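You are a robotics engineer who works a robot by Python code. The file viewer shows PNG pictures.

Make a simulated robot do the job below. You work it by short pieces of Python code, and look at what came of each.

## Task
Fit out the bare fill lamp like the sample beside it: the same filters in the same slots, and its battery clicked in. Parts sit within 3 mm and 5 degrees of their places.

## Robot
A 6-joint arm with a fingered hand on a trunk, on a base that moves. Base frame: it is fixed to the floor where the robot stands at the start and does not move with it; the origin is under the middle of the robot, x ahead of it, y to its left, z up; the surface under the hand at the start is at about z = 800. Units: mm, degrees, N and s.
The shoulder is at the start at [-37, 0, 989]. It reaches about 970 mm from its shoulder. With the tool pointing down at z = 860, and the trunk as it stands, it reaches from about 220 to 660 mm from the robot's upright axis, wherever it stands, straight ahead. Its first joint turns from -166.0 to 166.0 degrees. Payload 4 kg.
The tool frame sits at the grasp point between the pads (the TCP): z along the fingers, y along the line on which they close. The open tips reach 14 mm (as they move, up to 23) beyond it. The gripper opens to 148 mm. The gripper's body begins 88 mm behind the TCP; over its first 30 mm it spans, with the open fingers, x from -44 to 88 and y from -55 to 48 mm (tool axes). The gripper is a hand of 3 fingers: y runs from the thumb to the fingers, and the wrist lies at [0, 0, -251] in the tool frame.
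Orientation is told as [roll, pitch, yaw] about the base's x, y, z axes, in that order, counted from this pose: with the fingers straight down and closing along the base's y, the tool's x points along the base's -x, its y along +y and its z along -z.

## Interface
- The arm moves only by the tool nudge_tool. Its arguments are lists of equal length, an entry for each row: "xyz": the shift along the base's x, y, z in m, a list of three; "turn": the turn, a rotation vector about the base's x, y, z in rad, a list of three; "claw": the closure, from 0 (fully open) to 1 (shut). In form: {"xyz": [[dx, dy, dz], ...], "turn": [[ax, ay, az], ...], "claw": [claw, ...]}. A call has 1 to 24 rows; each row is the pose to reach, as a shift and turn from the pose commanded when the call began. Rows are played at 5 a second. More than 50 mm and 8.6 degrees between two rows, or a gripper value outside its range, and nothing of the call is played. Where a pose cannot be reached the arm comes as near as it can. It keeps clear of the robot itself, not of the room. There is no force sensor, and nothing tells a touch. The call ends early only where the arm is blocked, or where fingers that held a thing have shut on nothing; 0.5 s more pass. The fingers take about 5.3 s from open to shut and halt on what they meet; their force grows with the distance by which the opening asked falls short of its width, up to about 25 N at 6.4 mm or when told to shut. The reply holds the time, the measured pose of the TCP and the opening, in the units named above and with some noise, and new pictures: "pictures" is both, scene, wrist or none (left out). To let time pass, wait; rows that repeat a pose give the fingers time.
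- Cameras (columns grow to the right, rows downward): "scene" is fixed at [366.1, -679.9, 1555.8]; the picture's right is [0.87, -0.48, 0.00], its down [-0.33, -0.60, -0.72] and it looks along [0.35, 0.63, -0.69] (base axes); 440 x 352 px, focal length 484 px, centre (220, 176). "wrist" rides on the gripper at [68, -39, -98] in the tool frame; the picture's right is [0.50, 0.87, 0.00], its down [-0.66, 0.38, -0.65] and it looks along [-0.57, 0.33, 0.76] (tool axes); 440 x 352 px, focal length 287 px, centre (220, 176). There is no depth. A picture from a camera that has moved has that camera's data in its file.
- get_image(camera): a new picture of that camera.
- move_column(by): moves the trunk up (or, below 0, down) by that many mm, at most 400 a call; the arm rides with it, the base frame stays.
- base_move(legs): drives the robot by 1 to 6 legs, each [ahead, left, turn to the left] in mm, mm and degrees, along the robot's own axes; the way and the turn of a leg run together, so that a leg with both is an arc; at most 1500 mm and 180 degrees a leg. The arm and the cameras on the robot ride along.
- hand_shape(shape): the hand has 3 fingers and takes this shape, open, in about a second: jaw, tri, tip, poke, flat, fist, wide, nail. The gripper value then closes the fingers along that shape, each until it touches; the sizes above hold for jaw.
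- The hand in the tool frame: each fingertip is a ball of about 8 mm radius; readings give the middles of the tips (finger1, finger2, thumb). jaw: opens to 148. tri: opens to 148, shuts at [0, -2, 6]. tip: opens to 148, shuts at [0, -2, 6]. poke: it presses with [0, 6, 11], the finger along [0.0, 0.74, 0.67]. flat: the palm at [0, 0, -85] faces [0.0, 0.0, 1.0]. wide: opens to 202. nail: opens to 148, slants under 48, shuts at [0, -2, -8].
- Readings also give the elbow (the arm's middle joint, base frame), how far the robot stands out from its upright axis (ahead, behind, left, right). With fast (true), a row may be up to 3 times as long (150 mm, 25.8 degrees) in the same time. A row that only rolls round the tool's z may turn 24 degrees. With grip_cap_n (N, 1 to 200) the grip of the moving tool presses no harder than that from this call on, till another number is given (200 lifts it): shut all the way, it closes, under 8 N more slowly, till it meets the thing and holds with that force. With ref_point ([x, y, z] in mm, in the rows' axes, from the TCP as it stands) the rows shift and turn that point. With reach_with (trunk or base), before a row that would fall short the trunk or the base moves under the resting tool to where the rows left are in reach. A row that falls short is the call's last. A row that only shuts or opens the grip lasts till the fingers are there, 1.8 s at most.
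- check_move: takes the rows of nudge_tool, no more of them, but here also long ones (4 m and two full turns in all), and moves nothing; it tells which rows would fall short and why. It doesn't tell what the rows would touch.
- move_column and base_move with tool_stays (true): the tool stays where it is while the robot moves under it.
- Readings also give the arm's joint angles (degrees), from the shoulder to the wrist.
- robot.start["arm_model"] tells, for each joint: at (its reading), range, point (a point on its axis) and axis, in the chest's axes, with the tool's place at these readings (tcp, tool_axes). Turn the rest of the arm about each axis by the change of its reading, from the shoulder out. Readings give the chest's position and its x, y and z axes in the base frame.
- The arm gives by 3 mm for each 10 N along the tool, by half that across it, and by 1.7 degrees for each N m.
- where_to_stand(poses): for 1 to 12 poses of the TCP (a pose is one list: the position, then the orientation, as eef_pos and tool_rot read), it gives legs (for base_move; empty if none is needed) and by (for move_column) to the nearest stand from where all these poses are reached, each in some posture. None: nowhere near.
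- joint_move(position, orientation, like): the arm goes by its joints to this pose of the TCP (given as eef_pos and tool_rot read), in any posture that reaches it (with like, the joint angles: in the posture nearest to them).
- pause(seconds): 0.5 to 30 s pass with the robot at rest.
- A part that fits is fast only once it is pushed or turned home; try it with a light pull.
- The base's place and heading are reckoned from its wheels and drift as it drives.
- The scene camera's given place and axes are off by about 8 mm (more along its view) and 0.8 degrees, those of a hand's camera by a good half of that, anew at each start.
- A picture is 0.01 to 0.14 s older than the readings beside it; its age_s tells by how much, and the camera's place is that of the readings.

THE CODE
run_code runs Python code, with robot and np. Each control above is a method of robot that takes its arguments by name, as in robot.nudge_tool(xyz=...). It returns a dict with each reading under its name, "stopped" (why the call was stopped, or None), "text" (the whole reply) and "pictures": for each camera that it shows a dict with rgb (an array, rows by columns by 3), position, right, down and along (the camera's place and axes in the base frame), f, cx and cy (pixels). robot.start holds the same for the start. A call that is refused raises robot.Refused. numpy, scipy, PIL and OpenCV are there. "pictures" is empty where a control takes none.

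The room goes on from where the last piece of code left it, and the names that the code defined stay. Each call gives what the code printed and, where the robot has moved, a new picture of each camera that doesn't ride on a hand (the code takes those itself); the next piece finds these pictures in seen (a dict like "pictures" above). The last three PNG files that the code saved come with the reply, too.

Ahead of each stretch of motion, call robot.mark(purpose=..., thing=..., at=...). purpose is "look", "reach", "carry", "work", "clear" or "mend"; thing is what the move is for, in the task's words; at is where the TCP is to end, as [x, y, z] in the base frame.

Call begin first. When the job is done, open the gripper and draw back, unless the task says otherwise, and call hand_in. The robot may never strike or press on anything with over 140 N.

Request:
begin()

```text
The code runs in /workdir/runs/start0.
clock: 0.0
eef_pos: [395.5, -115.8, 1088.5]
tool_rot: [0.0, 0.0, 0.0]
opening: 147.9
shape: jaw
fingertips: [[70.1, 41.2, 6.0], [-70.9, 41.4, 5.4], [0.2, -81.7, 6.0]]
joint angles: [18.0, -1.4, 0.0, 88.8, 3.6, 81.6, -108.2]
elbow: [63.7, -8.0, 1354.2]
trunk travel left (down, up): [-138.0, 179.0]
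robot x, y, heading: [-1.0, 3.0, -0.2]
stands out: [479.0, 317.0, 364.0, 260.0]
chest position: [-66.1, 0.7, 994.7]
chest axes: [[0.9797, 0.0, -0.2005], [0.0, 1.0, 0.0], [0.2005, 0.0, 0.9797]]
at 0 s; pictures: scene
```

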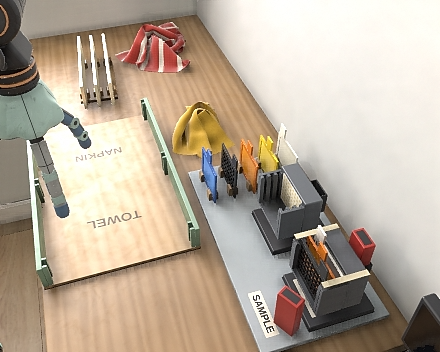

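```python
from PIL import Image
import cv2, json
print({k:v for k,v in robot.start.items() if k not in('pictures',)})
def save(p,name,s=3,crop=None):
    im=Image.fromarray(p['rgb'] if isinstance(p,dict) else p)
    if crop: im=im.crop(crop)
    im=im.resize((int(im.width*s),int(im.height*s)),Image.LANCZOS); im.save(name)
r=robot.get_image(camera='scene'); S0=r['pictures']['scene']
print({k:v for k,v in S0.items() if k!='rgb'})
r=robot.get_image(camera='wrist'); W0=r['pictures']['wrist']
print({k:v for k,v in W0.items() if k!='rgb'})
save(S0,'s.png',3); save(W0,'w.png',2); save(S0,'s2.png',5,(180,110,400,352))
```

```text
{'stopped': None, 'text': 'clock: 0.0\neef_pos: [395.5, -115.8, 1088.5]\ntool_rot: [0.0, 0.0, 0.0]\nopening: 147.9\nshape: jaw\nfingertips: [[70.1, 41.2, 6.0], [-70.9, 41.4, 5.4], [0.2, -81.7, 6.0]]\njoint angles: [18.0, -1.4, 0.0, 88.8, 3.6, 81.6, -108.2]\nelbow: [63.7, -8.0, 1354.2]\ntrunk travel left (down, up): [-138.0, 179.0]\nrobot x, y, heading: [-1.0, 3.0, -0.2]\nstands out: [479.0, 317.0, 364.0, 260.0]\nchest position: [-66.1, 0.7, 994.7]\nchest axes: [[0.9797, 0.0, -0.2005], [0.0, 1.0, 0.0], [0.2005, 0.0, 0.9797]]', 'clock': 0.0, 'eef_pos': [395.5, -115.8, 1088.5], 'tool_rot': [0.0, 0.0, 0.0], 'opening': 147.9, 'shape': 'jaw', 'fingertips': [[70.1, 41.2, 6.0], [-70.9, 41.4, 5.4], [0.2, -81.7, 6.0]], 'joint angles': [18.0, -1.4, 0.0, 88.8, 3.6, 81.6, -108.2], 'elbow': [63.7, -8.0, 1354.2], 'trunk travel left (down, up)': [-138.0, 179.0], 'robot x, y, heading': [-1.0, 3.0, -0.2], 'stands out': [479.0, 317.0, 364.0, 260.0], 'chest position': [-66.1, 0.7, 994.7], 'chest axes': [[0.9797, 0.0, -0.2005], [0.0, 1.0, 0.0], [0.2005, 0.0, 0.9797]], 'arm_model': {'at': [17.98, -1.44, 0.0, 88.81, 3.59, 81.62, -108.16], 'range': [[-164.0, 164.0], [-84.0, 118.0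], [0.0, 0.0], [2.0, 147.0], [-164.0, 164.0], [-115.0, 115.0], [-172.0, 172.0]], 'point': [[30.0, 0.0, -167.5], [30.0, 0.0, 0.0], [27.3, 0.9, 112.3], [57.2, -8.8, 375.2], [160.6, -42.4, 418.3], [383.9, -114.9, 429.0], [398.0, -114.9, 360.4]], 'axis': [[0.0, 0.0, -1.0], [0.3088, 0.9511, 0.0], [0.0, 0.0, 0.0], [0.3088, 0.9511, 0.0], [0.9501, -0.3084, 0.0457], [0.3054, 0.9502, 0.0625], [0.2006, 0.0, -0.9797]], 'slides': [False, False, False, False, False, False, False], 'tcp': [434.2, -114.9, 183.4], 'tool_axes': [[-0.9797, 0.0, -0.2006], [0.0001, 1.0, 0.0], [0.2006, 0.0, -0.9797]]}}
{'position': array([ 366.1, -679.9, 1555.8]), 'right': array([ 0.8746, -0.4848,  0.    ]), 'down': array([-0.3341, -0.6028, -0.7246]), 'along': array([ 0.3513,  0.6338, -0.6892]), 'f': 483.6, 'cx': 220.0, 'cy': 176.0, 'age_s': 0.04}
{'position': array([ 327.3, -154.2, 1186.5]), 'right': array([-0.5007,  0.8656,  0.0011]), 'down': array([0.6548, 0.3779, 0.6545]), 'along': array([ 0.5661,  0.3284, -0.7561]), 'f': 287.3, 'cx': 220.0, 'cy': 176.0, 'age_s': 0.025}
at 0 s; pictures: s.png, w.png, s2.png
```

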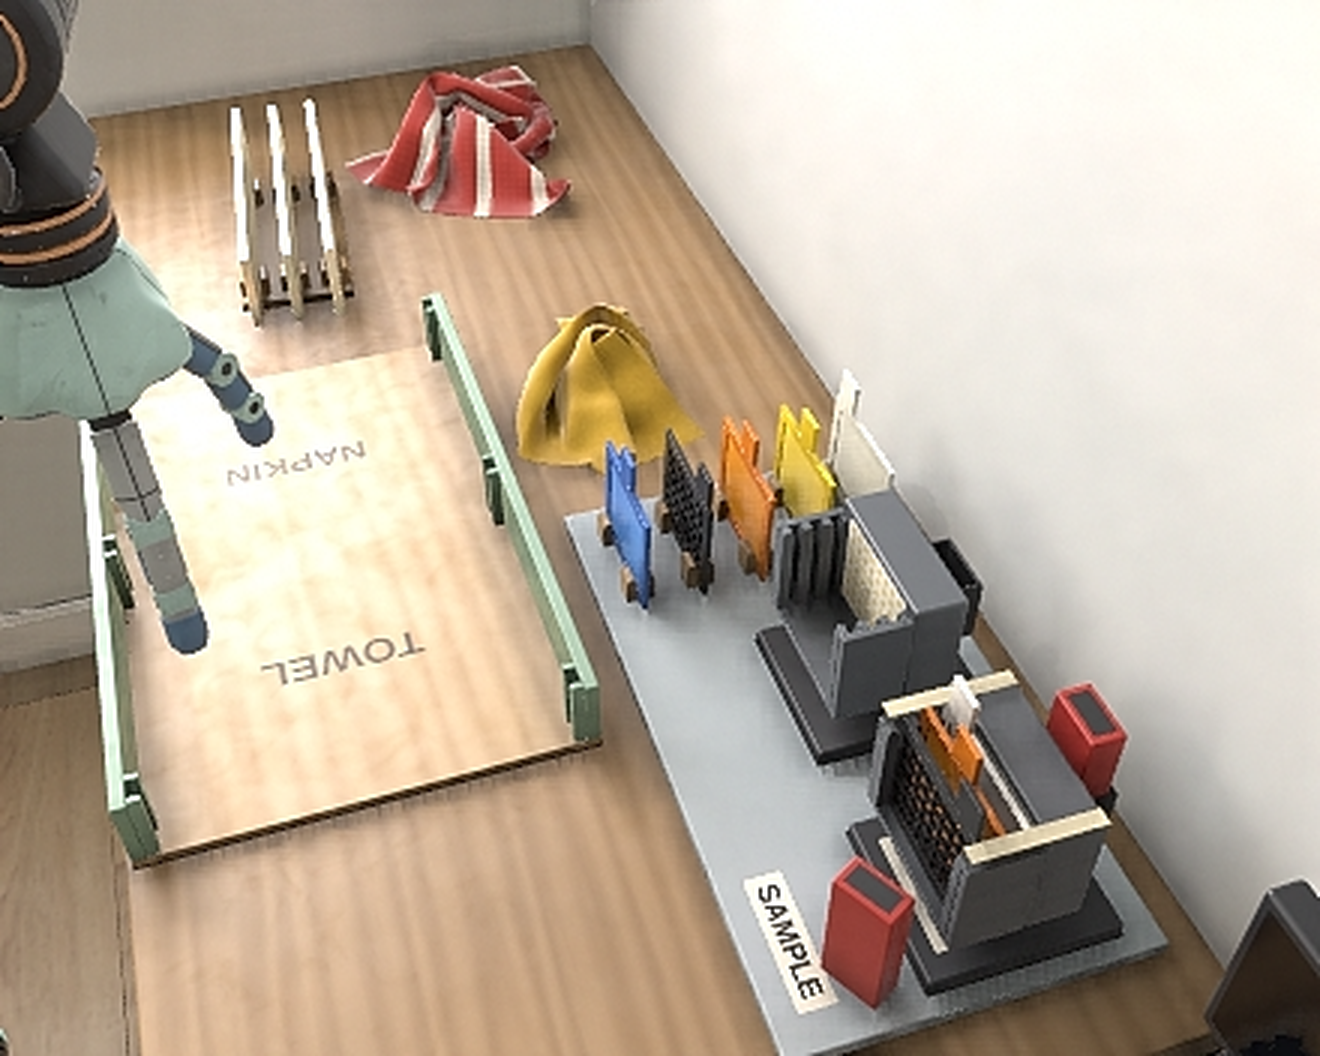

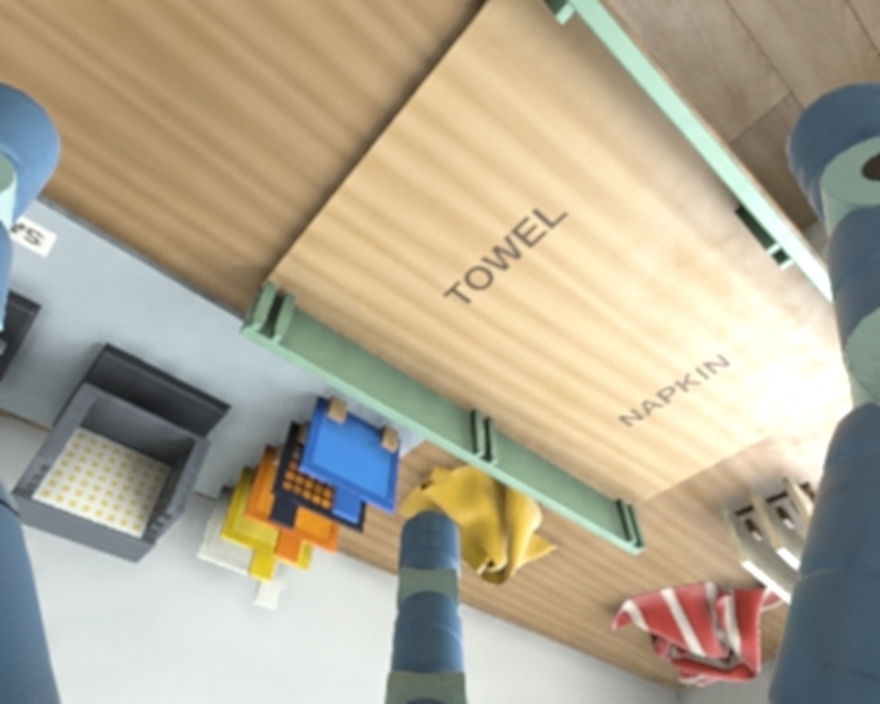

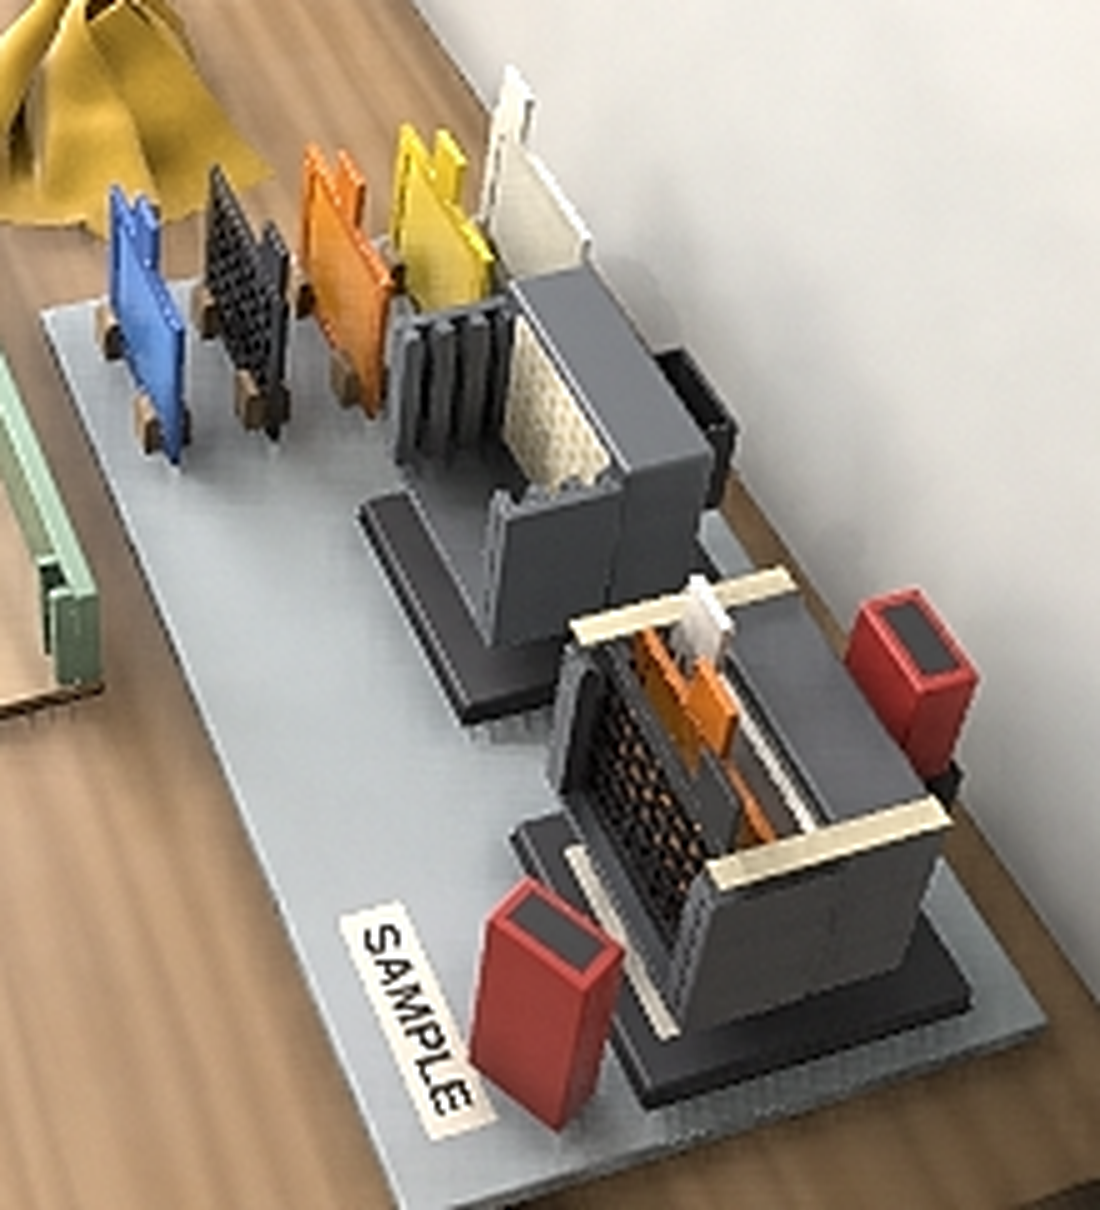

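```python
def avg(cam,n=12):
    ps=[robot.get_image(camera=cam)['pictures'][cam] for i in range(n)]
    p=dict(ps[0]); p['rgb']=np.mean([q['rgb'].astype(float) for q in ps],0).round().astype(np.uint8)
    for k in('position','right','down','along'): p[k]=np.mean([q[k] for q in ps],0)
    return p
S0=avg('scene'); W0=avg('wrist')
def ray(p,u,v):
    d=p['along']+p['right']*(u-p['cx'])/p['f']+p['down']*(v-p['cy'])/p['f']; return d/np.linalg.norm(d)
def onz(p,u,v,z):
    d=ray(p,u,v); return p['position']+d*(z-p['position'][2])/d[2]
def proj(p,X):
    d=np.array(X,float)-p['position']; z=d@p['along']
    return np.stack([p['cx']+p['f']*(d@p['right'])/z,p['cy']+p['f']*(d@p['down'])/z],-1)
def tri(obs):
    A=np.zeros((3,3));b=np.zeros(3)
    for p,u,v in obs:
        d=ray(p,u,v);M=np.eye(3)-np.outer(d,d);A+=M;b+=M@p['position']
    X=np.linalg.solve(A,b)
    return X,[np.round(proj(p,X)-[u,v],1) for p,u,v in obs]
from PIL import ImageDraw
def zoom(p,name,crop,s=10,step=10,pts=None,lines=None,gamma=1.0):
    a=p['rgb'] if isinstance(p,dict) else p
    if gamma!=1: a=(255*(a/255.)**gamma).astype(np.uint8)
    im=Image.fromarray(a).crop(crop); im=im.resize((im.width*s,im.height*s),Image.BICUBIC)
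    d=ImageDraw.Draw(im)
    for u in range((crop[0]//step+1)*step,crop[2],step):
        x=(u-crop[0])*s; d.line([x,0,x,8],fill=(255,0,255)); d.text((x+2,8),str(u),fill=(255,0,255))
        for v in range((crop[1]//step+1)*step,crop[3],step):
            y=(v-crop[1])*s; d.ellipse([x-1,y-1,x+1,y+1],fill=(255,0,255))
    for v in range((crop[1]//step+1)*step,crop[3],step):
        y=(v-crop[1])*s; d.line([0,y,8,y],fill=(255,0,255)); d.text((10,y-4),str(v),fill=(255,0,255))
    f=lambda q:((q[0]-crop[0])*s,(q[1]-crop[1])*s)
    if pts is not None:
        for q in pts:
            x,y=f(q); d.ellipse([x-3,y-3,x+3,y+3],outline=(0,255,0))
    if lines is not None:
        for q,r_ in lines: d.line([*f(q),*f(r_)],fill=(0,255,0))
    im.save(name)
np.set_printoptions(precision=1,suppress=True)
zoom(S0,'a.png',(185,115,305,215),10)
zoom(S0,'b.png',(245,150,345,260),10,gamma=0.7)
zoom(S0,'c.png',(265,215,395,345),9,gamma=0.7)
```

```text
at 0 s; pictures: a.png, b.png, c.png
```

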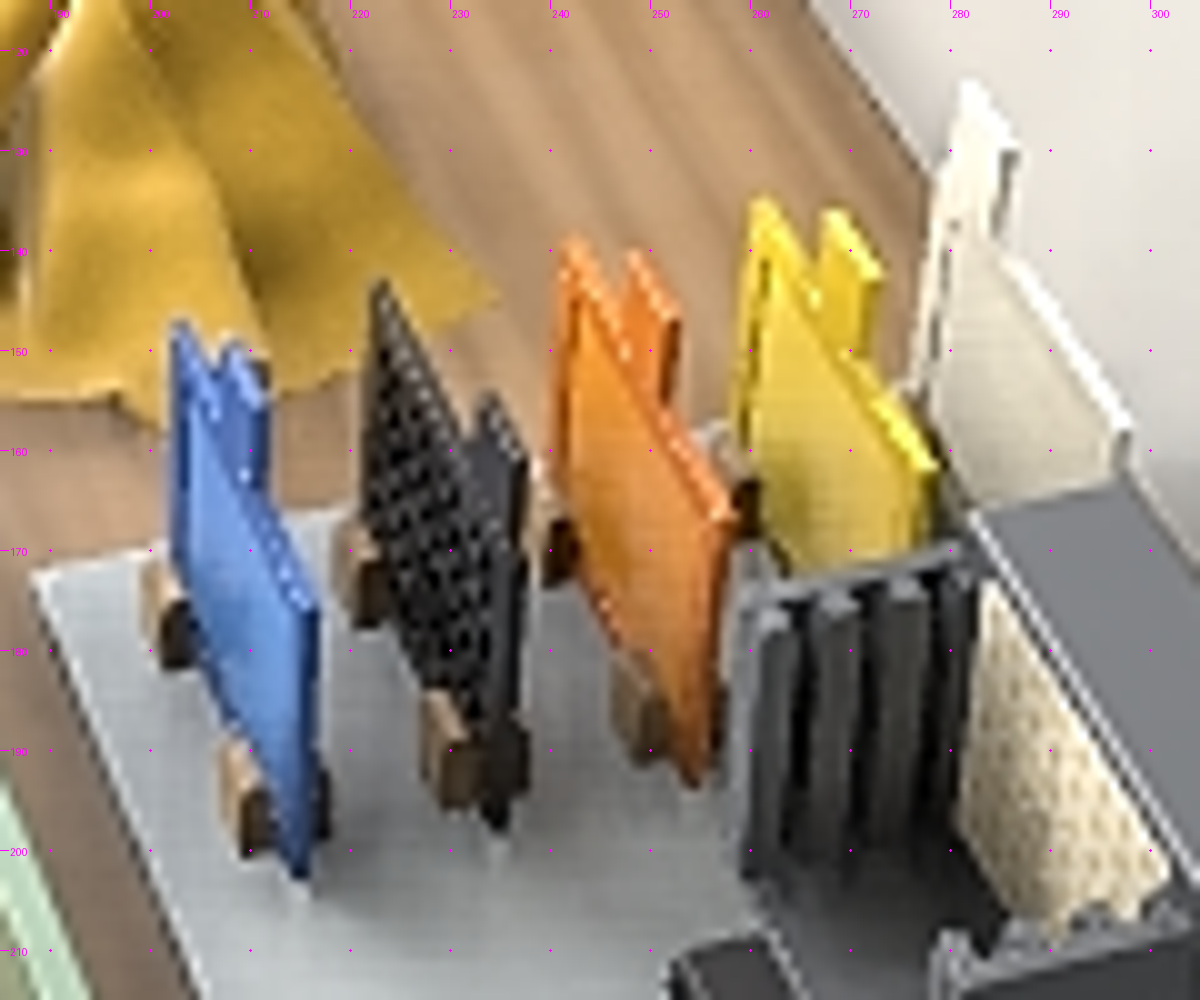

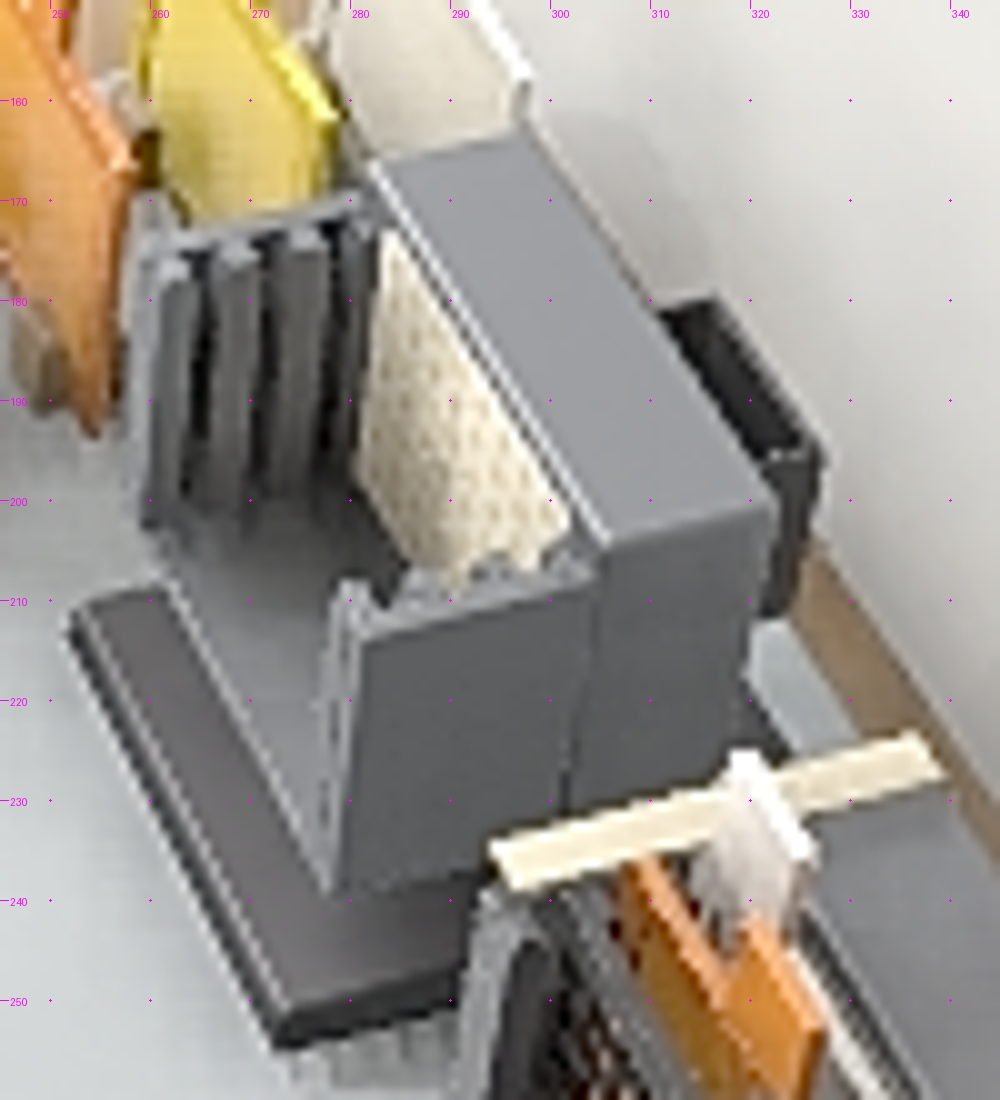

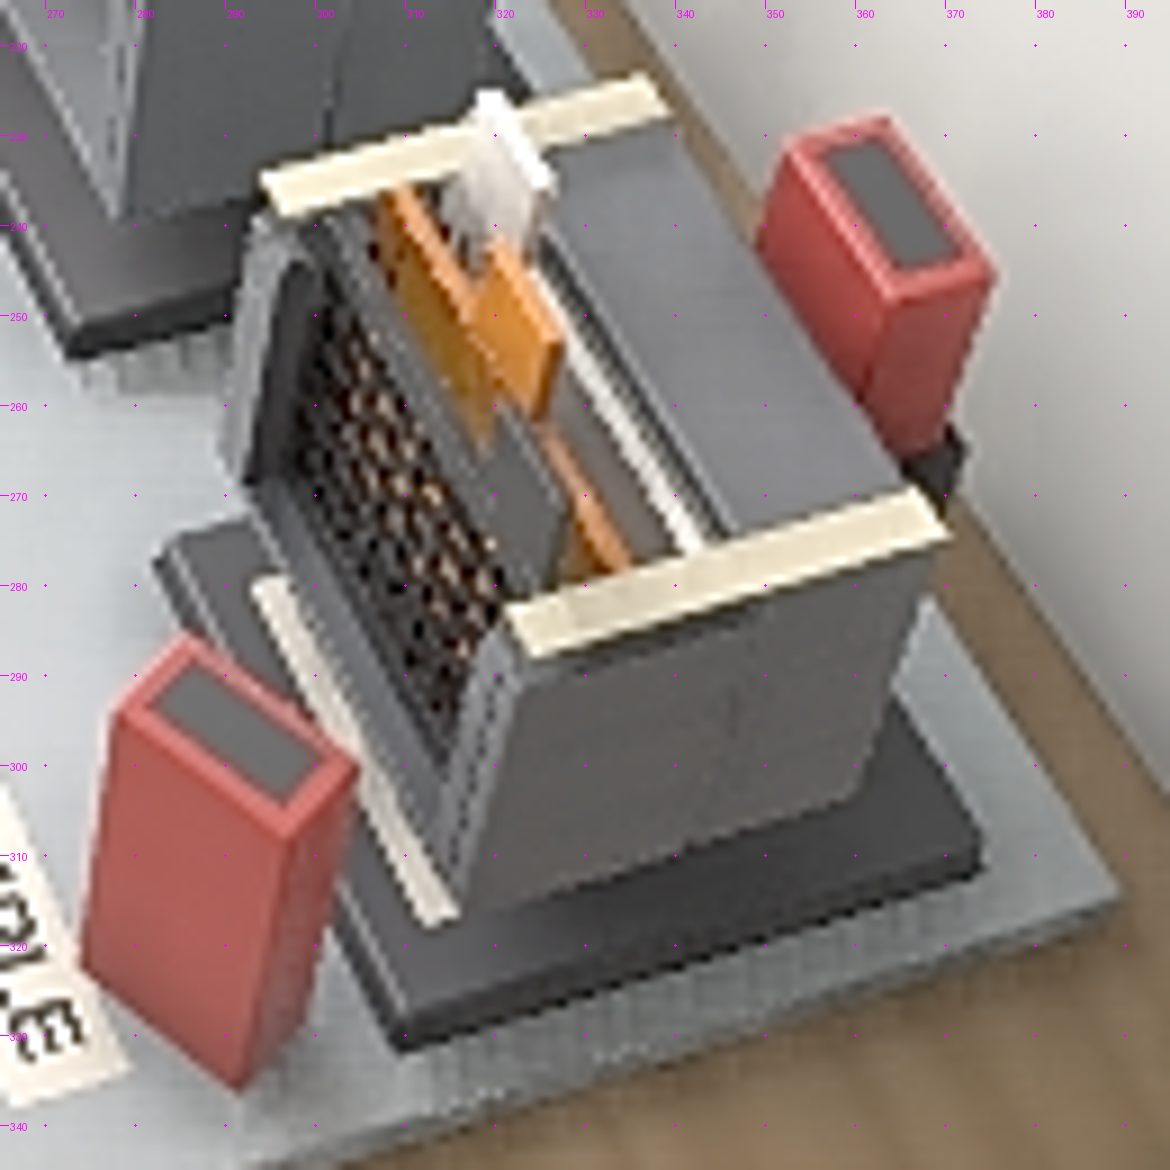

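```python
zoom(W0,'a.png',(90,190,220,315),9)
zoom(W0,'b.png',(0,160,130,290),9,gamma=0.7)
for n,(u,v) in dict(matFL=(188.2,172.3),matBR=(389.3,313.5),lampbaseFL=(251.7,214),lampbaseFR=(272.7,255),sbFL=(281.7,279.5),sbFR=(309.3,332),sbBR=(374,312.5),batt1=(274,322.5),batt2=(291.5,336.3),blueR=(215,203),blackR=(234.7,198.3),orR=(254.5,194)).items():
    print(n,onz(S0,u,v,800),onz(S0,u,v,806))
```

```text
matFL [693.7  61.1 800. ] [691.1  55.2 806. ]
matBR [ 841.  -432.8  800. ] [ 837.2 -434.8  806. ]
lampbaseFL [ 753.4 -118.1  800. ] [ 750.4 -122.5  806. ]
lampbaseFR [ 733.  -228.3  800. ] [ 730.1 -231.9  806. ]
sbFL [ 716.5 -283.4  800. ] [ 713.7 -286.5  806. ]
sbFR [ 697.8 -393.4  800. ] [ 695.1 -395.7  806. ]
sbBR [ 819.  -418.4  800. ] [ 815.4 -420.4  806. ]
batt1 [ 655.3 -349.7  800. ] [ 653.  -352.3  806. ]
batt2 [ 666.9 -385.3  800. ] [ 664.5 -387.6  806. ]
blueR [701.3 -53.1 800. ] [698.6 -58.  806. ]
blackR [745.2 -61.5 800. ] [742.2 -66.4 806. ]
orR [789.6 -71.2 800. ] [786.2 -76.  806. ]
at 0 s; pictures: a.png, b.png
```

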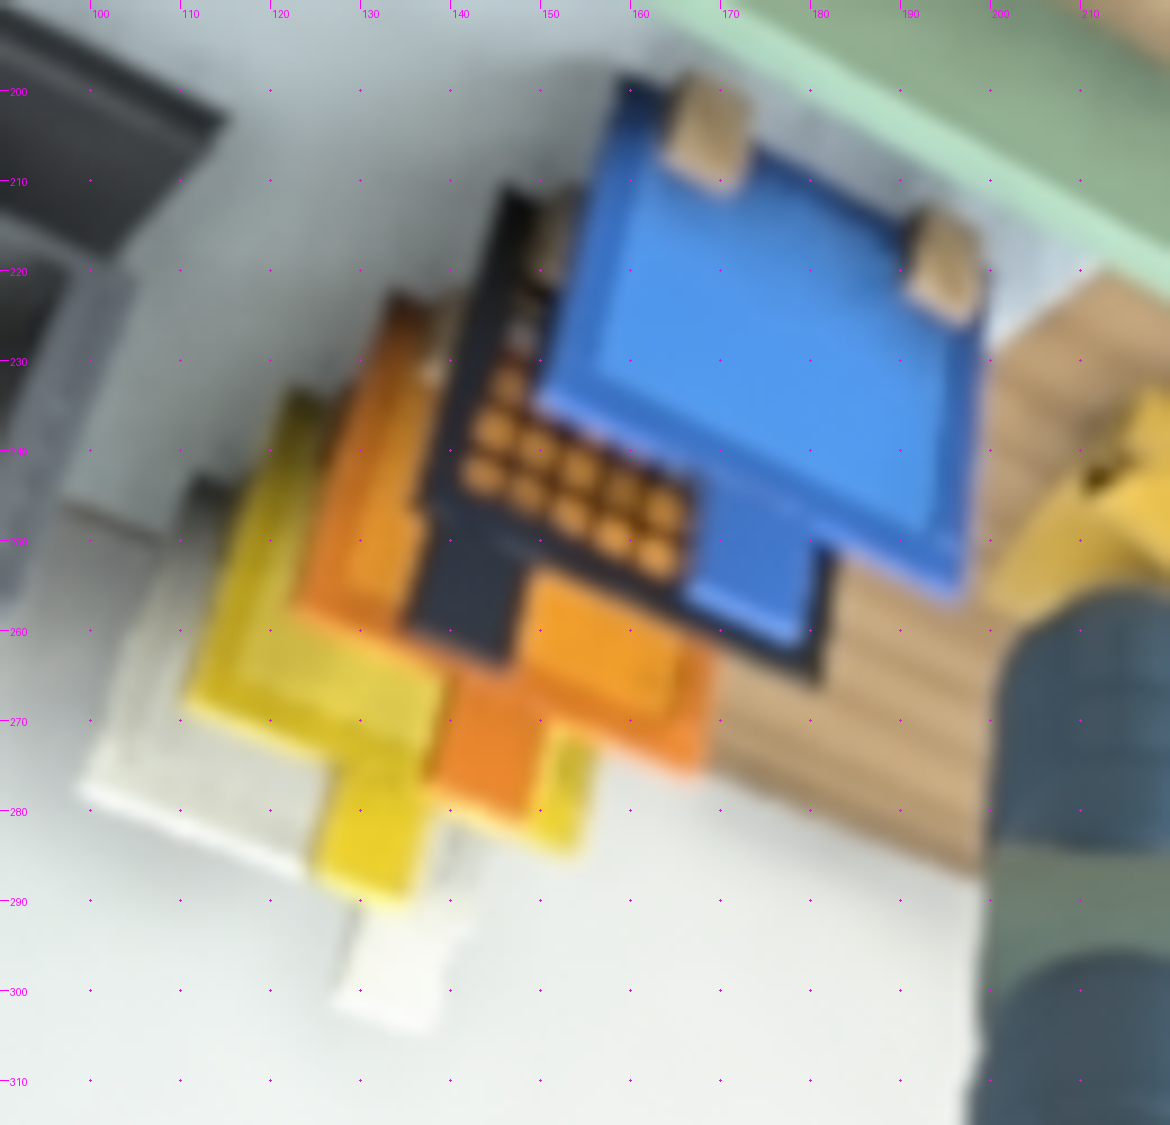

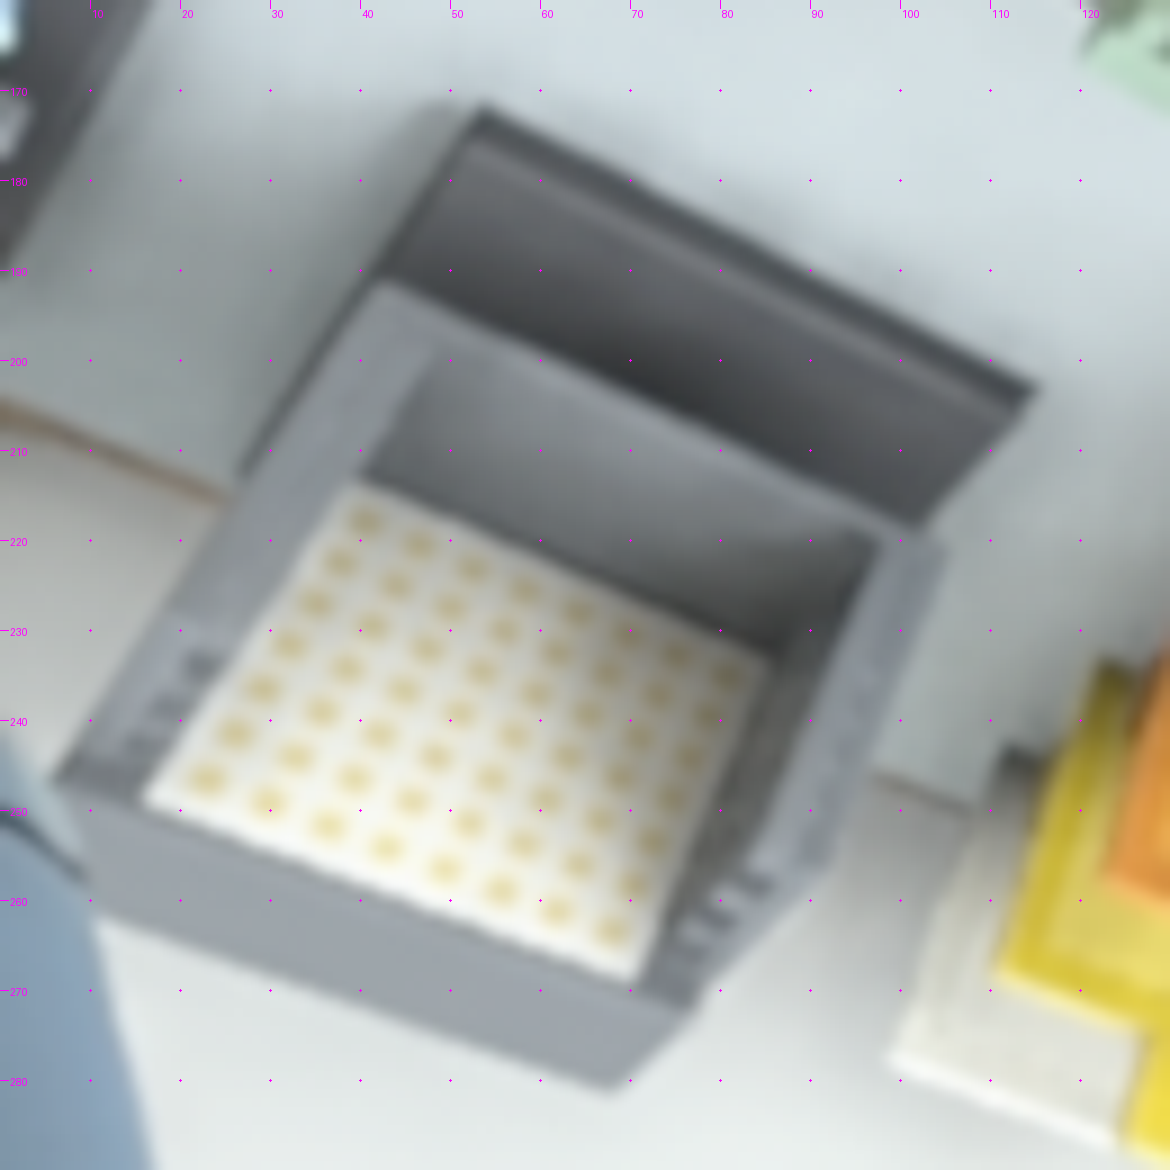

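```python
P=dict(baseFL=((251.7,214),(115.8,202.8)),baseFR=((272.7,255),(53.6,171.3)),
 bodyTopFL=((281.8,166.2),(77,272.7)),bodyTopFR=((305.7,204.8),(5.3,246.8)),bodyTopBL=((297.3,162.5),(68,281.7)),
 blueBotR=((214.5,203),(158.8,197.8)),blueTopR=((216,175.8),(149.3,234.8)),blueTopL=((203,147),(197,257.3)),
 blackBotR=((234.2,198.3),(145.8,210)),blackTopL=((223,143),(181.2,266.7)),blackTabR=((237,161),(134.3,260)),blackTabL=((233.7,154.3),(146.7,265)),
 orTopR=((257.7,166.5),(122.2,257.7)),orTopL=((242,138.5),(168,277.3)),orTabR=((252.2,146.3),(137,277.5)),orTabL=((248.3,140),(148.7,282)),
 whTopR=((297.3,157.5),(98.3,278)),whTabR=((286,129.7),(127,301.7)),whTabL=((281.8,123),(138,305.3)))
for n,(a,b) in P.items():
    X,e=tri([(S0,*a),(W0,*b)]); print(n,X,e)
```

```text
baseFL [ 745.6 -130.5  822.2] [array([ 0.4, -2. ]), array([-0.4, -2.2])]
baseFR [ 724.3 -239.9  823. ] [array([ 0.4, -1.3]), array([-0.2, -1.6])]
bodyTopFL [ 796.7 -144.4  941. ] [array([ 0.1, -1.4]), array([-0.4, -1.7])]
bodyTopFR [ 776.7 -247.7  941.2] [array([ 0.2, -1.4]), array([-0.3, -1.7])]
bodyTopBL [ 827.1 -151.5  943.2] [array([ 0. , -1.6]), array([-0.4, -1.9])]
blueBotR [692.9 -68.4 824.2] [array([ 0.4, -1.9]), array([-0.4, -2.2])]
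blueTopR [695.6 -70.1 903.4] [array([ 0.2, -2.3]), array([-0.7, -2.9])]
blueTopL [714.3  22.5 902.3] [array([-0.1, -2.5]), array([-1. , -2.9])]
blackBotR [735.2 -76.8 824.2] [array([ 0.3, -1.7]), array([-0.4, -1.9])]
blackTopL [757.4  13.1 901.4] [array([-0.1, -1.9]), array([-0.8, -2.3])]
blackTabR [740.3 -73.9 925.3] [array([ 0.1, -2. ]), array([-0.7, -2.5])]
blackTabL [745.7 -51.5 924. ] [array([ 0. , -2.2]), array([-0.8, -2.7])]
orTopR [781.9 -86.5 901.9] [array([ 0.1, -1.8]), array([-0.5, -2.1])]
orTopL [800.    6.  902.5] [array([-0.1, -2.1]), array([-0.8, -2.4])]
orTabR [788.6 -52.1 926.3] [array([-0. , -1.6]), array([-0.5, -1.9])]
orTabL [793.  -29.7 925.7] [array([-0.1, -1.9]), array([-0.7, -2.2])]
whTopR [ 865.6 -104.9  904.1] [array([ 0. , -1.7]), array([-0.4, -1.9])]
whTabR [879.4 -40.1 927.1] [array([-0.1, -1.9]), array([-0.6, -2.1])]
whTabL [884.9 -16.5 926.6] [array([-0.2, -1.8]), array([-0.6, -1.9])]
at 0 s; pictures: none, as the robot has not moved
```

```python
for uv in [(47,350),(44,290),(32,40),(196,15),(408,322)]: print(uv,onz(S0,*uv,800),onz(S0,*uv,815))
for uv in [(305,0),(400,118)]: print(uv,onz(W0,*uv,800),onz(W0,*uv,815))
poses=[[743,-62,915,0,0,-101],[882,-28,915,0,0,-101],[882,-28,1070,0,0,-101],[750,-220,1070,0,0,-101],[785,-165,950,0,0,-101],[665,-380,870,0,0,-125],[835,-205,1030,0,0,-101],[835,-205,930,0,0,-101]]
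r=robot.where_to_stand(poses=poses); print(r['text'])
for p in poses:
    print(p,robot.where_to_stand(poses=[p])['text'])
```

```text
(47, 350) [ 301.  -210.2  800. ] [ 302.3 -219.5  815. ]
(44, 290) [325.9 -92.7 800. ] [ 326.7 -104.4  815. ]
(32, 40) [530.  864.3 800. ] [526.7 833.7 815. ]
(196, 15) [1073.2  768.6  800. ] [1059.2  739.9  815. ]
(408, 322) [ 857.6 -460.7  800. ] [ 847.8 -465.   815. ]
(305, 0) [332.9 -36.3 800. ] [332.7 -40.8 815. ]
(400, 118) [379.6 191.8 800. ] [377.6 178.3 815. ]
legs: None
by: None
[743, -62, 915, 0, 0, -101] legs: [[225.0, 0.0, 0.0]]
by: 100.0
[882, -28, 915, 0, 0, -101] legs: [[300.0, 225.0, 0.0]]
by: 100.0
[882, -28, 1070, 0, 0, -101] legs: None
by: None
[750, -220, 1070, 0, 0, -101] legs: [[225.0, 0.0, 0.0]]
by: 100.0
[785, -165, 950, 0, 0, -101] legs: [[225.0, 0.0, 0.0]]
by: 100.0
[665, -380, 870, 0, 0, -125] legs: [[225.0, 0.0, 0.0]]
by: 100.0
[835, -205, 1030, 0, 0, -101] legs: None
by: None
[835, -205, 930, 0, 0, -101] legs: [[225.0, 0.0, 0.0]]
by: 100.0
at 0 s; pictures: scene
```

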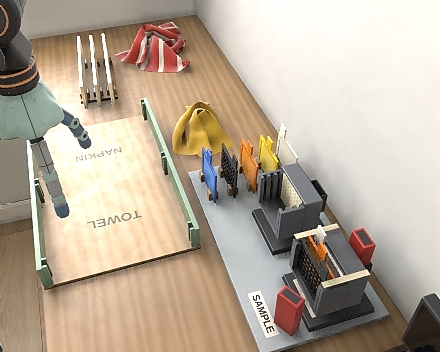

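```python
zoom(S0,'a.png',(0,180,120,352),6,gamma=0.8)
for z in (100,200,300,400): print(z,onz(S0,2,348,z))
for y in (-500,-400,-300,-200,-100,0,100,200,300):
    out=[]
    for x in (800,840,880,920,960,1000):
        r=robot.where_to_stand(poses=[[x,y,930,0,0,-101]]); out.append((x,r['legs'],r['by']))
    print(y,out)
```

```text
100 [117.4 300.9 100. ]
200 [134.5 233.5 200. ]
300 [151.5 166.1 300. ]
400 [168.6  98.8 400. ]
-500 [(800, [[225.0, -750.0, 0.0]], 100.0), (840, None, None), (880, None, None), (920, None, None), (960, None, None), (1000, None, None)]
-400 [(800, None, None), (840, None, None), (880, None, None), (920, None, None), (960, None, None), (1000, None, None)]
-300 [(800, [[225.0, 0.0, 0.0]], 100.0), (840, None, None), (880, None, None), (920, None, None), (960, None, None), (1000, None, None)]
-200 [(800, [[225.0, 0.0, 0.0]], 100.0), (840, [[225.0, 0.0, 0.0]], 100.0), (880, None, None), (920, None, None), (960, None, None), (1000, None, None)]
-100 [(800, [[225.0, 0.0, 0.0]], 100.0), (840, [[225.0, 0.0, 0.0]], 100.0), (880, None, None), (920, None, None), (960, None, None), (1000, None, None)]
0 [(800, [[300.0, 225.0, 0.0]], 100.0), (840, [[300.0, 225.0, 0.0]], 100.0), (880, [[300.0, 225.0, 0.0]], 100.0), (920, None, None), (960, None, None), (1000, None, None)]
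100 [(800, [[300.0, 225.0, 0.0]], 100.0), (840, [[300.0, 225.0, 0.0]], 100.0), (880, [[300.0, 225.0, 0.0]], 100.0), (920, [[300.0, 225.0, 0.0]], 100.0), (960, None, None), (1000, None, None)]
200 [(800, [[300.0, 225.0, 0.0]], 100.0), (840, [[300.0, 225.0, 0.0]], 100.0), (880, [[300.0, 225.0, 0.0]], 100.0), (920, [[300.0, 225.0, 0.0]], 100.0), (960, None, None), (1000, None, None)]
300 [(800, [[300.0, 225.0, 0.0]], 100.0), (840, [[300.0, 225.0, 0.0]], 100.0), (880, [[300.0, 225.0, 0.0]], 100.0), (920, [[300.0, 225.0, 0.0]], 100.0), (960, None, None), (1000, None, None)]
at 0 s; pictures: scene, a.png
```

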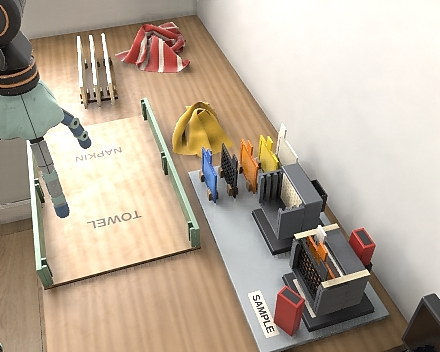

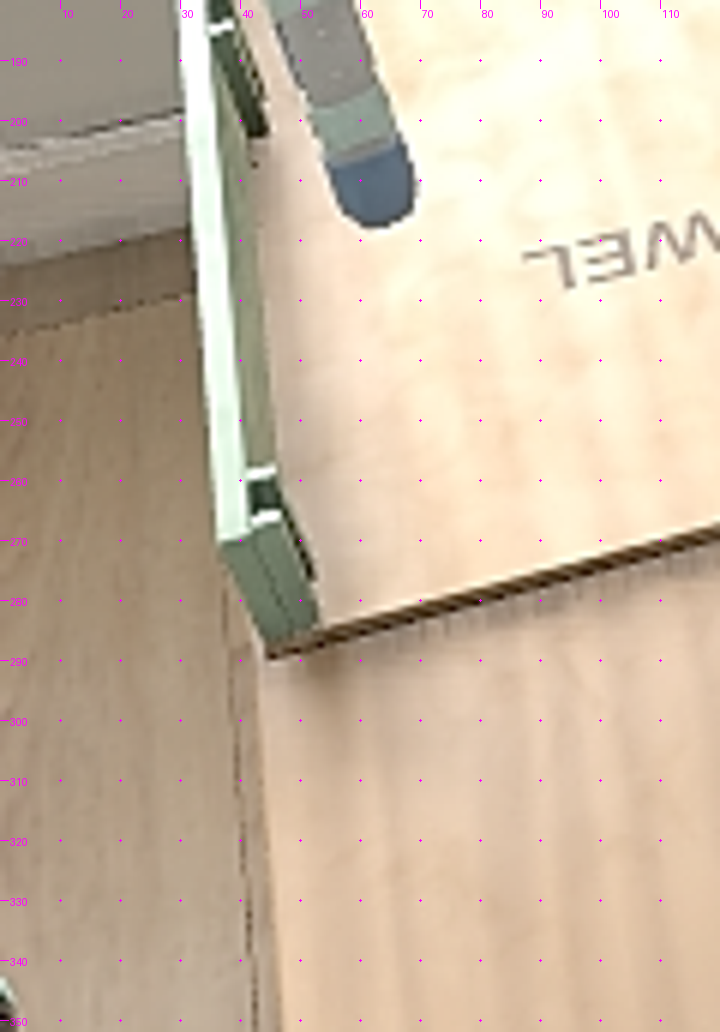

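```python
import time
for z in (930,1060):
  for y in (-400,-200,0,200):
    out=[]
    for x in (620,680,720,760,800):
        r=robot.where_to_stand(poses=[[x,y,z,0,0,-101]]); out.append((x,r['legs'],r['by']))
    print(z,y,out)
p0=np.array(robot.start['eef_pos'])
for tgt in ([882,-28,915],[882,-28,1070],[835,-205,1030],[700,0,1060],[650,0,1060],[650,0,915],[700,0,915]):
    r=robot.check_move(xyz=[list((np.array(tgt)-p0)/1000)],turn=[[0,0,np.radians(-101)]],claw=[0]); print(tgt,r['text'])
```

```text
930 -400 [(620, [[225.0, 0.0, 0.0]], 100.0), (680, [[225.0, 0.0, 0.0]], 100.0), (720, [[225.0, 0.0, 0.0]], 100.0), (760, [[225.0, -750.0, 0.0]], 100.0), (800, None, None)]
930 -200 [(620, [[150.0, 0.0, 0.0]], 0.0), (680, [[225.0, 0.0, 0.0]], 0.0), (720, [[225.0, 0.0, 0.0]], 100.0), (760, [[225.0, 0.0, 0.0]], 100.0), (800, [[225.0, 0.0, 0.0]], 100.0)]
930 0 [(620, [[150.0, 0.0, 0.0]], 0.0), (680, [[150.0, 0.0, 0.0]], 100.0), (720, [[225.0, 0.0, 0.0]], 0.0), (760, [[225.0, 0.0, 0.0]], 100.0), (800, [[300.0, 225.0, 0.0]], 100.0)]
930 200 [(620, [[150.0, 0.0, 0.0]], 0.0), (680, [[225.0, 0.0, 0.0]], 0.0), (720, [[225.0, 75.0, 0.0]], 0.0), (760, [[225.0, 150.0, 0.0]], 100.0), (800, [[300.0, 225.0, 0.0]], 100.0)]
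1060 -400 [(620, [[225.0, 0.0, 0.0]], 100.0), (680, [[225.0, 0.0, 0.0]], 100.0), (720, [[225.0, 0.0, 0.0], [0.0, 0.0, 30.0]], 100.0), (760, None, None), (800, None, None)]
1060 -200 [(620, [[150.0, -75.0, 0.0]], 100.0), (680, [[225.0, 0.0, 0.0]], 100.0), (720, [[225.0, 0.0, 0.0]], 100.0), (760, [[225.0, 0.0, 0.0]], 100.0), (800, [[225.0, 0.0, 0.0]], 100.0)]
1060 0 [(620, [[150.0, 0.0, 0.0]], 100.0), (680, [[225.0, 0.0, 0.0]], 100.0), (720, [[225.0, 0.0, 0.0]], 100.0), (760, [[300.0, 225.0, 0.0]], 100.0), (800, [[300.0, 225.0, 0.0]], 100.0)]
1060 200 [(620, [[150.0, 75.0, 0.0]], 100.0), (680, [[225.0, 0.0, 0.0]], 100.0), (720, [[225.0, 150.0, 0.0]], 100.0), (760, [[300.0, 225.0, 0.0]], 100.0), (800, [[300.0, 225.0, 0.0]], 100.0)]
[882, -28, 915] would fall short: row 1 (row 1: the arm is stretched; short by 268.0 mm and 51.0 degrees; no clear posture reaches the last pose from here; it does with the base 300.0 mm ahead and 0.0 to the left; with reach_with the robot looks for a place from which the rows are in reach)
fingertips at the last pose, as now bent (base frame): [[936.0, 35.0, 908.0], [909.0, -105.0, 908.0], [802.0, -11.0, 908.0]]
[882, -28, 1070] would fall short: row 1 (row 1: the arm is stretched; short by 291.0 mm and 58.0 degrees; no clear posture reaches the last pose from here; it does with the base 300.0 mm ahead and 0.0 to the left and the trunk moved by 150.0; with reach_with the robot looks for a place from which the rows are in reach)
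fingertips at the last pose, as now bent (base frame): [[936.0, 35.0, 1063.0], [909.0, -105.0, 1063.0], [802.0, -11.0, 1063.0]]
[835, -205, 1030] would fall short: row 1 (row 1: the arm is stretched; short by 249.0 mm and 55.0 degrees; no clear posture reaches the last pose from here; it does with the base 300.0 mm ahead and 0.0 to the left and the trunk moved by 150.0; with reach_with the robot looks for a place from which the rows are in reach)
fingertips at the last pose, as now bent (base frame): [[889.0, -142.0, 1023.0], [862.0, -282.0, 1023.0], [755.0, -188.0, 1023.0]]
[700, 0, 1060] would fall short: row 1 (row 1: the arm is stretched; short by 100.0 mm and 31.0 degrees; no clear posture reaches the last pose from here; it does with the base 100.0 mm ahead and 0.0 to the left and the trunk moved by 150.0; with reach_with the robot looks for a place from which the rows are in reach)
fingertips at the last pose, as now bent (base frame): [[754.0, 63.0, 1053.0], [727.0, -77.0, 1053.0], [620.0, 17.0, 1053.0]]
[650, 0, 1060] would fall short: row 1 (row 1: the arm is stretched; short by 45.0 mm and 15.0 degrees; the last pose is in reach with the trunk moved by 100.0 mm; with reach_with the robot looks for a place from which the rows are in reach)
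fingertips at the last pose, as now bent (base frame): [[704.0, 63.0, 1053.0], [677.0, -77.0, 1053.0], [570.0, 17.0, 1053.0]]
[650, 0, 915] every row is in reach
fingertips at the last pose, as now bent (base frame): [[704.0, 63.0, 908.0], [677.0, -77.0, 908.0], [570.0, 17.0, 908.0]]
[700, 0, 915] would fall short: row 1 (row 1: the arm is stretched; short by 50.0 mm and 13.0 degrees; the last pose is in reach with the trunk moved by 150.0 mm; with reach_with the robot looks for a place from which the rows are in reach)
fingertips at the last pose, as now bent (base frame): [[754.0, 63.0, 908.0], [727.0, -77.0, 908.0], [620.0, 17.0, 908.0]]
at 0 s; pictures: scene
```

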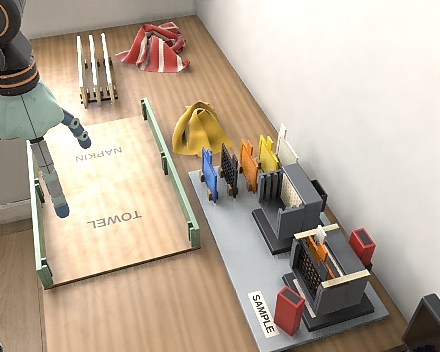

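```python
robot.mark(purpose='reach',thing='black grid filter',at=[743,-62,921])
r=robot.move_column(by=150,tool_stays=True); print(r['text'])
last=r
poses=[[743,-62,915,0,0,-101],[882,-28,915,0,0,-101],[882,-28,1040,0,0,-101],[750,-220,1060,0,0,-101],[785,-165,950,0,0,-101],[665,-380,870,0,0,-125],[835,-205,1030,0,0,-101],[835,-205,930,0,0,-101]]
print(robot.where_to_stand(poses=poses)['text'])
for p in poses:
    print(p,robot.where_to_stand(poses=[p])['text'].replace('\n',' '))
p0=np.array(last['eef_pos'])
for z in (870,920,1000,1040,1070):
    for x in range(600,780,10):
        r=robot.check_move(xyz=[list((np.array([x,0,z])-p0)/1000)],turn=[[0,0,np.radians(-101)]],claw=[0])
        if 'every row' not in r['text']: break
    print(z,x,r['text'][:100])
```

```text
clock: 2.9
eef_pos: [394.7, -115.2, 1086.9]
tool_rot: [0.0, 0.1, 0.0]
opening: 147.9
shape: jaw
fingertips: [[70.1, 41.2, 6.0], [-70.9, 41.4, 5.4], [0.2, -81.7, 6.0]]
joint angles: [16.5, 6.6, 0.0, 110.4, 2.3, 56.6, -107.6]
elbow: [99.3, -23.4, 1498.4]
trunk travel left (down, up): [-288.0, 29.0]
robot x, y, heading: [-1.0, 3.0, -0.2]
stands out: [478.0, 267.0, 364.0, 260.0]
chest position: [-50.7, 0.3, 1142.9]
chest axes: [[0.9931, 0.0, -0.1171], [0.0, 1.0, 0.0], [0.1171, 0.0, 0.9931]]
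legs: None
by: None
[743, -62, 915, 0, 0, -101] legs: [[225.0, 0.0, 0.0]] by: 0.0
[882, -28, 915, 0, 0, -101] legs: [[225.0, 0.0, 0.0]] by: 0.0
[882, -28, 1040, 0, 0, -101] legs: None by: None
[750, -220, 1060, 0, 0, -101] legs: [[225.0, 0.0, 0.0]] by: 0.0
[785, -165, 950, 0, 0, -101] legs: [[225.0, 0.0, 0.0]] by: 0.0
[665, -380, 870, 0, 0, -125] legs: [[225.0, 0.0, 0.0]] by: 0.0
[835, -205, 1030, 0, 0, -101] legs: [[225.0, 0.0, 0.0]] by: 0.0
[835, -205, 930, 0, 0, -101] legs: [[225.0, 0.0, 0.0]] by: 0.0
870 710 would fall short: row 1 (row 1: the arm is stretched; short by 9.0 mm and 2.0 degrees; no clear post
920 710 would fall short: row 1 (row 1: the arm is stretched; short by 9.0 mm and 2.0 degrees; no clear post
1000 700 would fall short: row 1 (row 1: the arm is stretched; short by 6.0 mm and 2.0 degrees; no clear post
1040 690 would fall short: row 1 (row 1: the arm is stretched; short by 3.0 mm and 1.0 degrees; no clear post
1070 690 would fall short: row 1 (row 1: the arm is stretched; short by 11.0 mm and 3.0 degrees; no clear pos
at 3 s; pictures: scene
```

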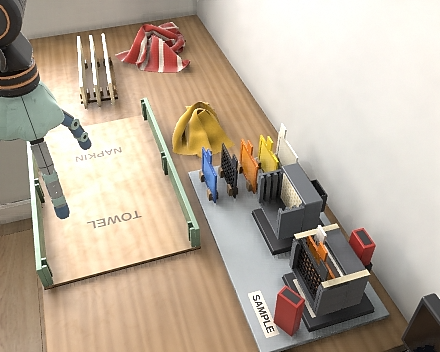

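```python
from scipy.spatial.transform import Rotation as Rot
VIEWS={}
def snap(name,n=10):
    rs=[robot.get_image(camera='wrist') for i in range(n)]
    ps=[r['pictures']['wrist'] for r in rs]
    p=dict(ps[0]); p['rgb']=np.mean([q['rgb'].astype(float) for q in ps],0).round().astype(np.uint8)
    for k in('position','right','down','along'): p[k]=np.mean([q[k] for q in ps],0)
    p['sd']=np.std([q['position'] for q in ps],0)
    p['read']={k:v for k,v in rs[-1].items() if k!='pictures'}
    p['last']={k:v for k,v in last.items() if k!='pictures'}
    p['scene']=avg('scene',n)
    VIEWS[name]=p
    return p
W1=snap('w1')
print(W1['sd'],W1['read'])
last=robot.base_move(legs=[[227,0,0]]); print(last['text'])
W2=snap('w2'); save(W2,'w.png',3)
```

```text
[0. 0. 0.] {'stopped': None, 'text': 'taken', 'taken': ''}
clock: 5.2
eef_pos: [619.5, -114.9, 1088.5]
tool_rot: [0.0, 0.0, 0.0]
opening: 147.9
shape: jaw
fingertips: [[70.1, 41.2, 6.0], [-70.9, 41.4, 5.4], [0.2, -81.7, 6.0]]
joint angles: [16.4, 6.6, 0.0, 110.2, 2.3, 56.8, -107.5]
elbow: [324.2, -21.4, 1496.5]
trunk travel left (down, up): [-288.0, 29.0]
robot x, y, heading: [224.7, -1.6, 0.0]
stands out: [478.0, 268.0, 364.0, 260.0]
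chest position: [174.5, -0.3, 1143.1]
chest axes: [[0.9932, -0.0005, -0.1166], [0.0005, 1.0, 0.0], [0.1166, -0.0001, 0.9932]]
at 5 s; pictures: scene, w.png
```

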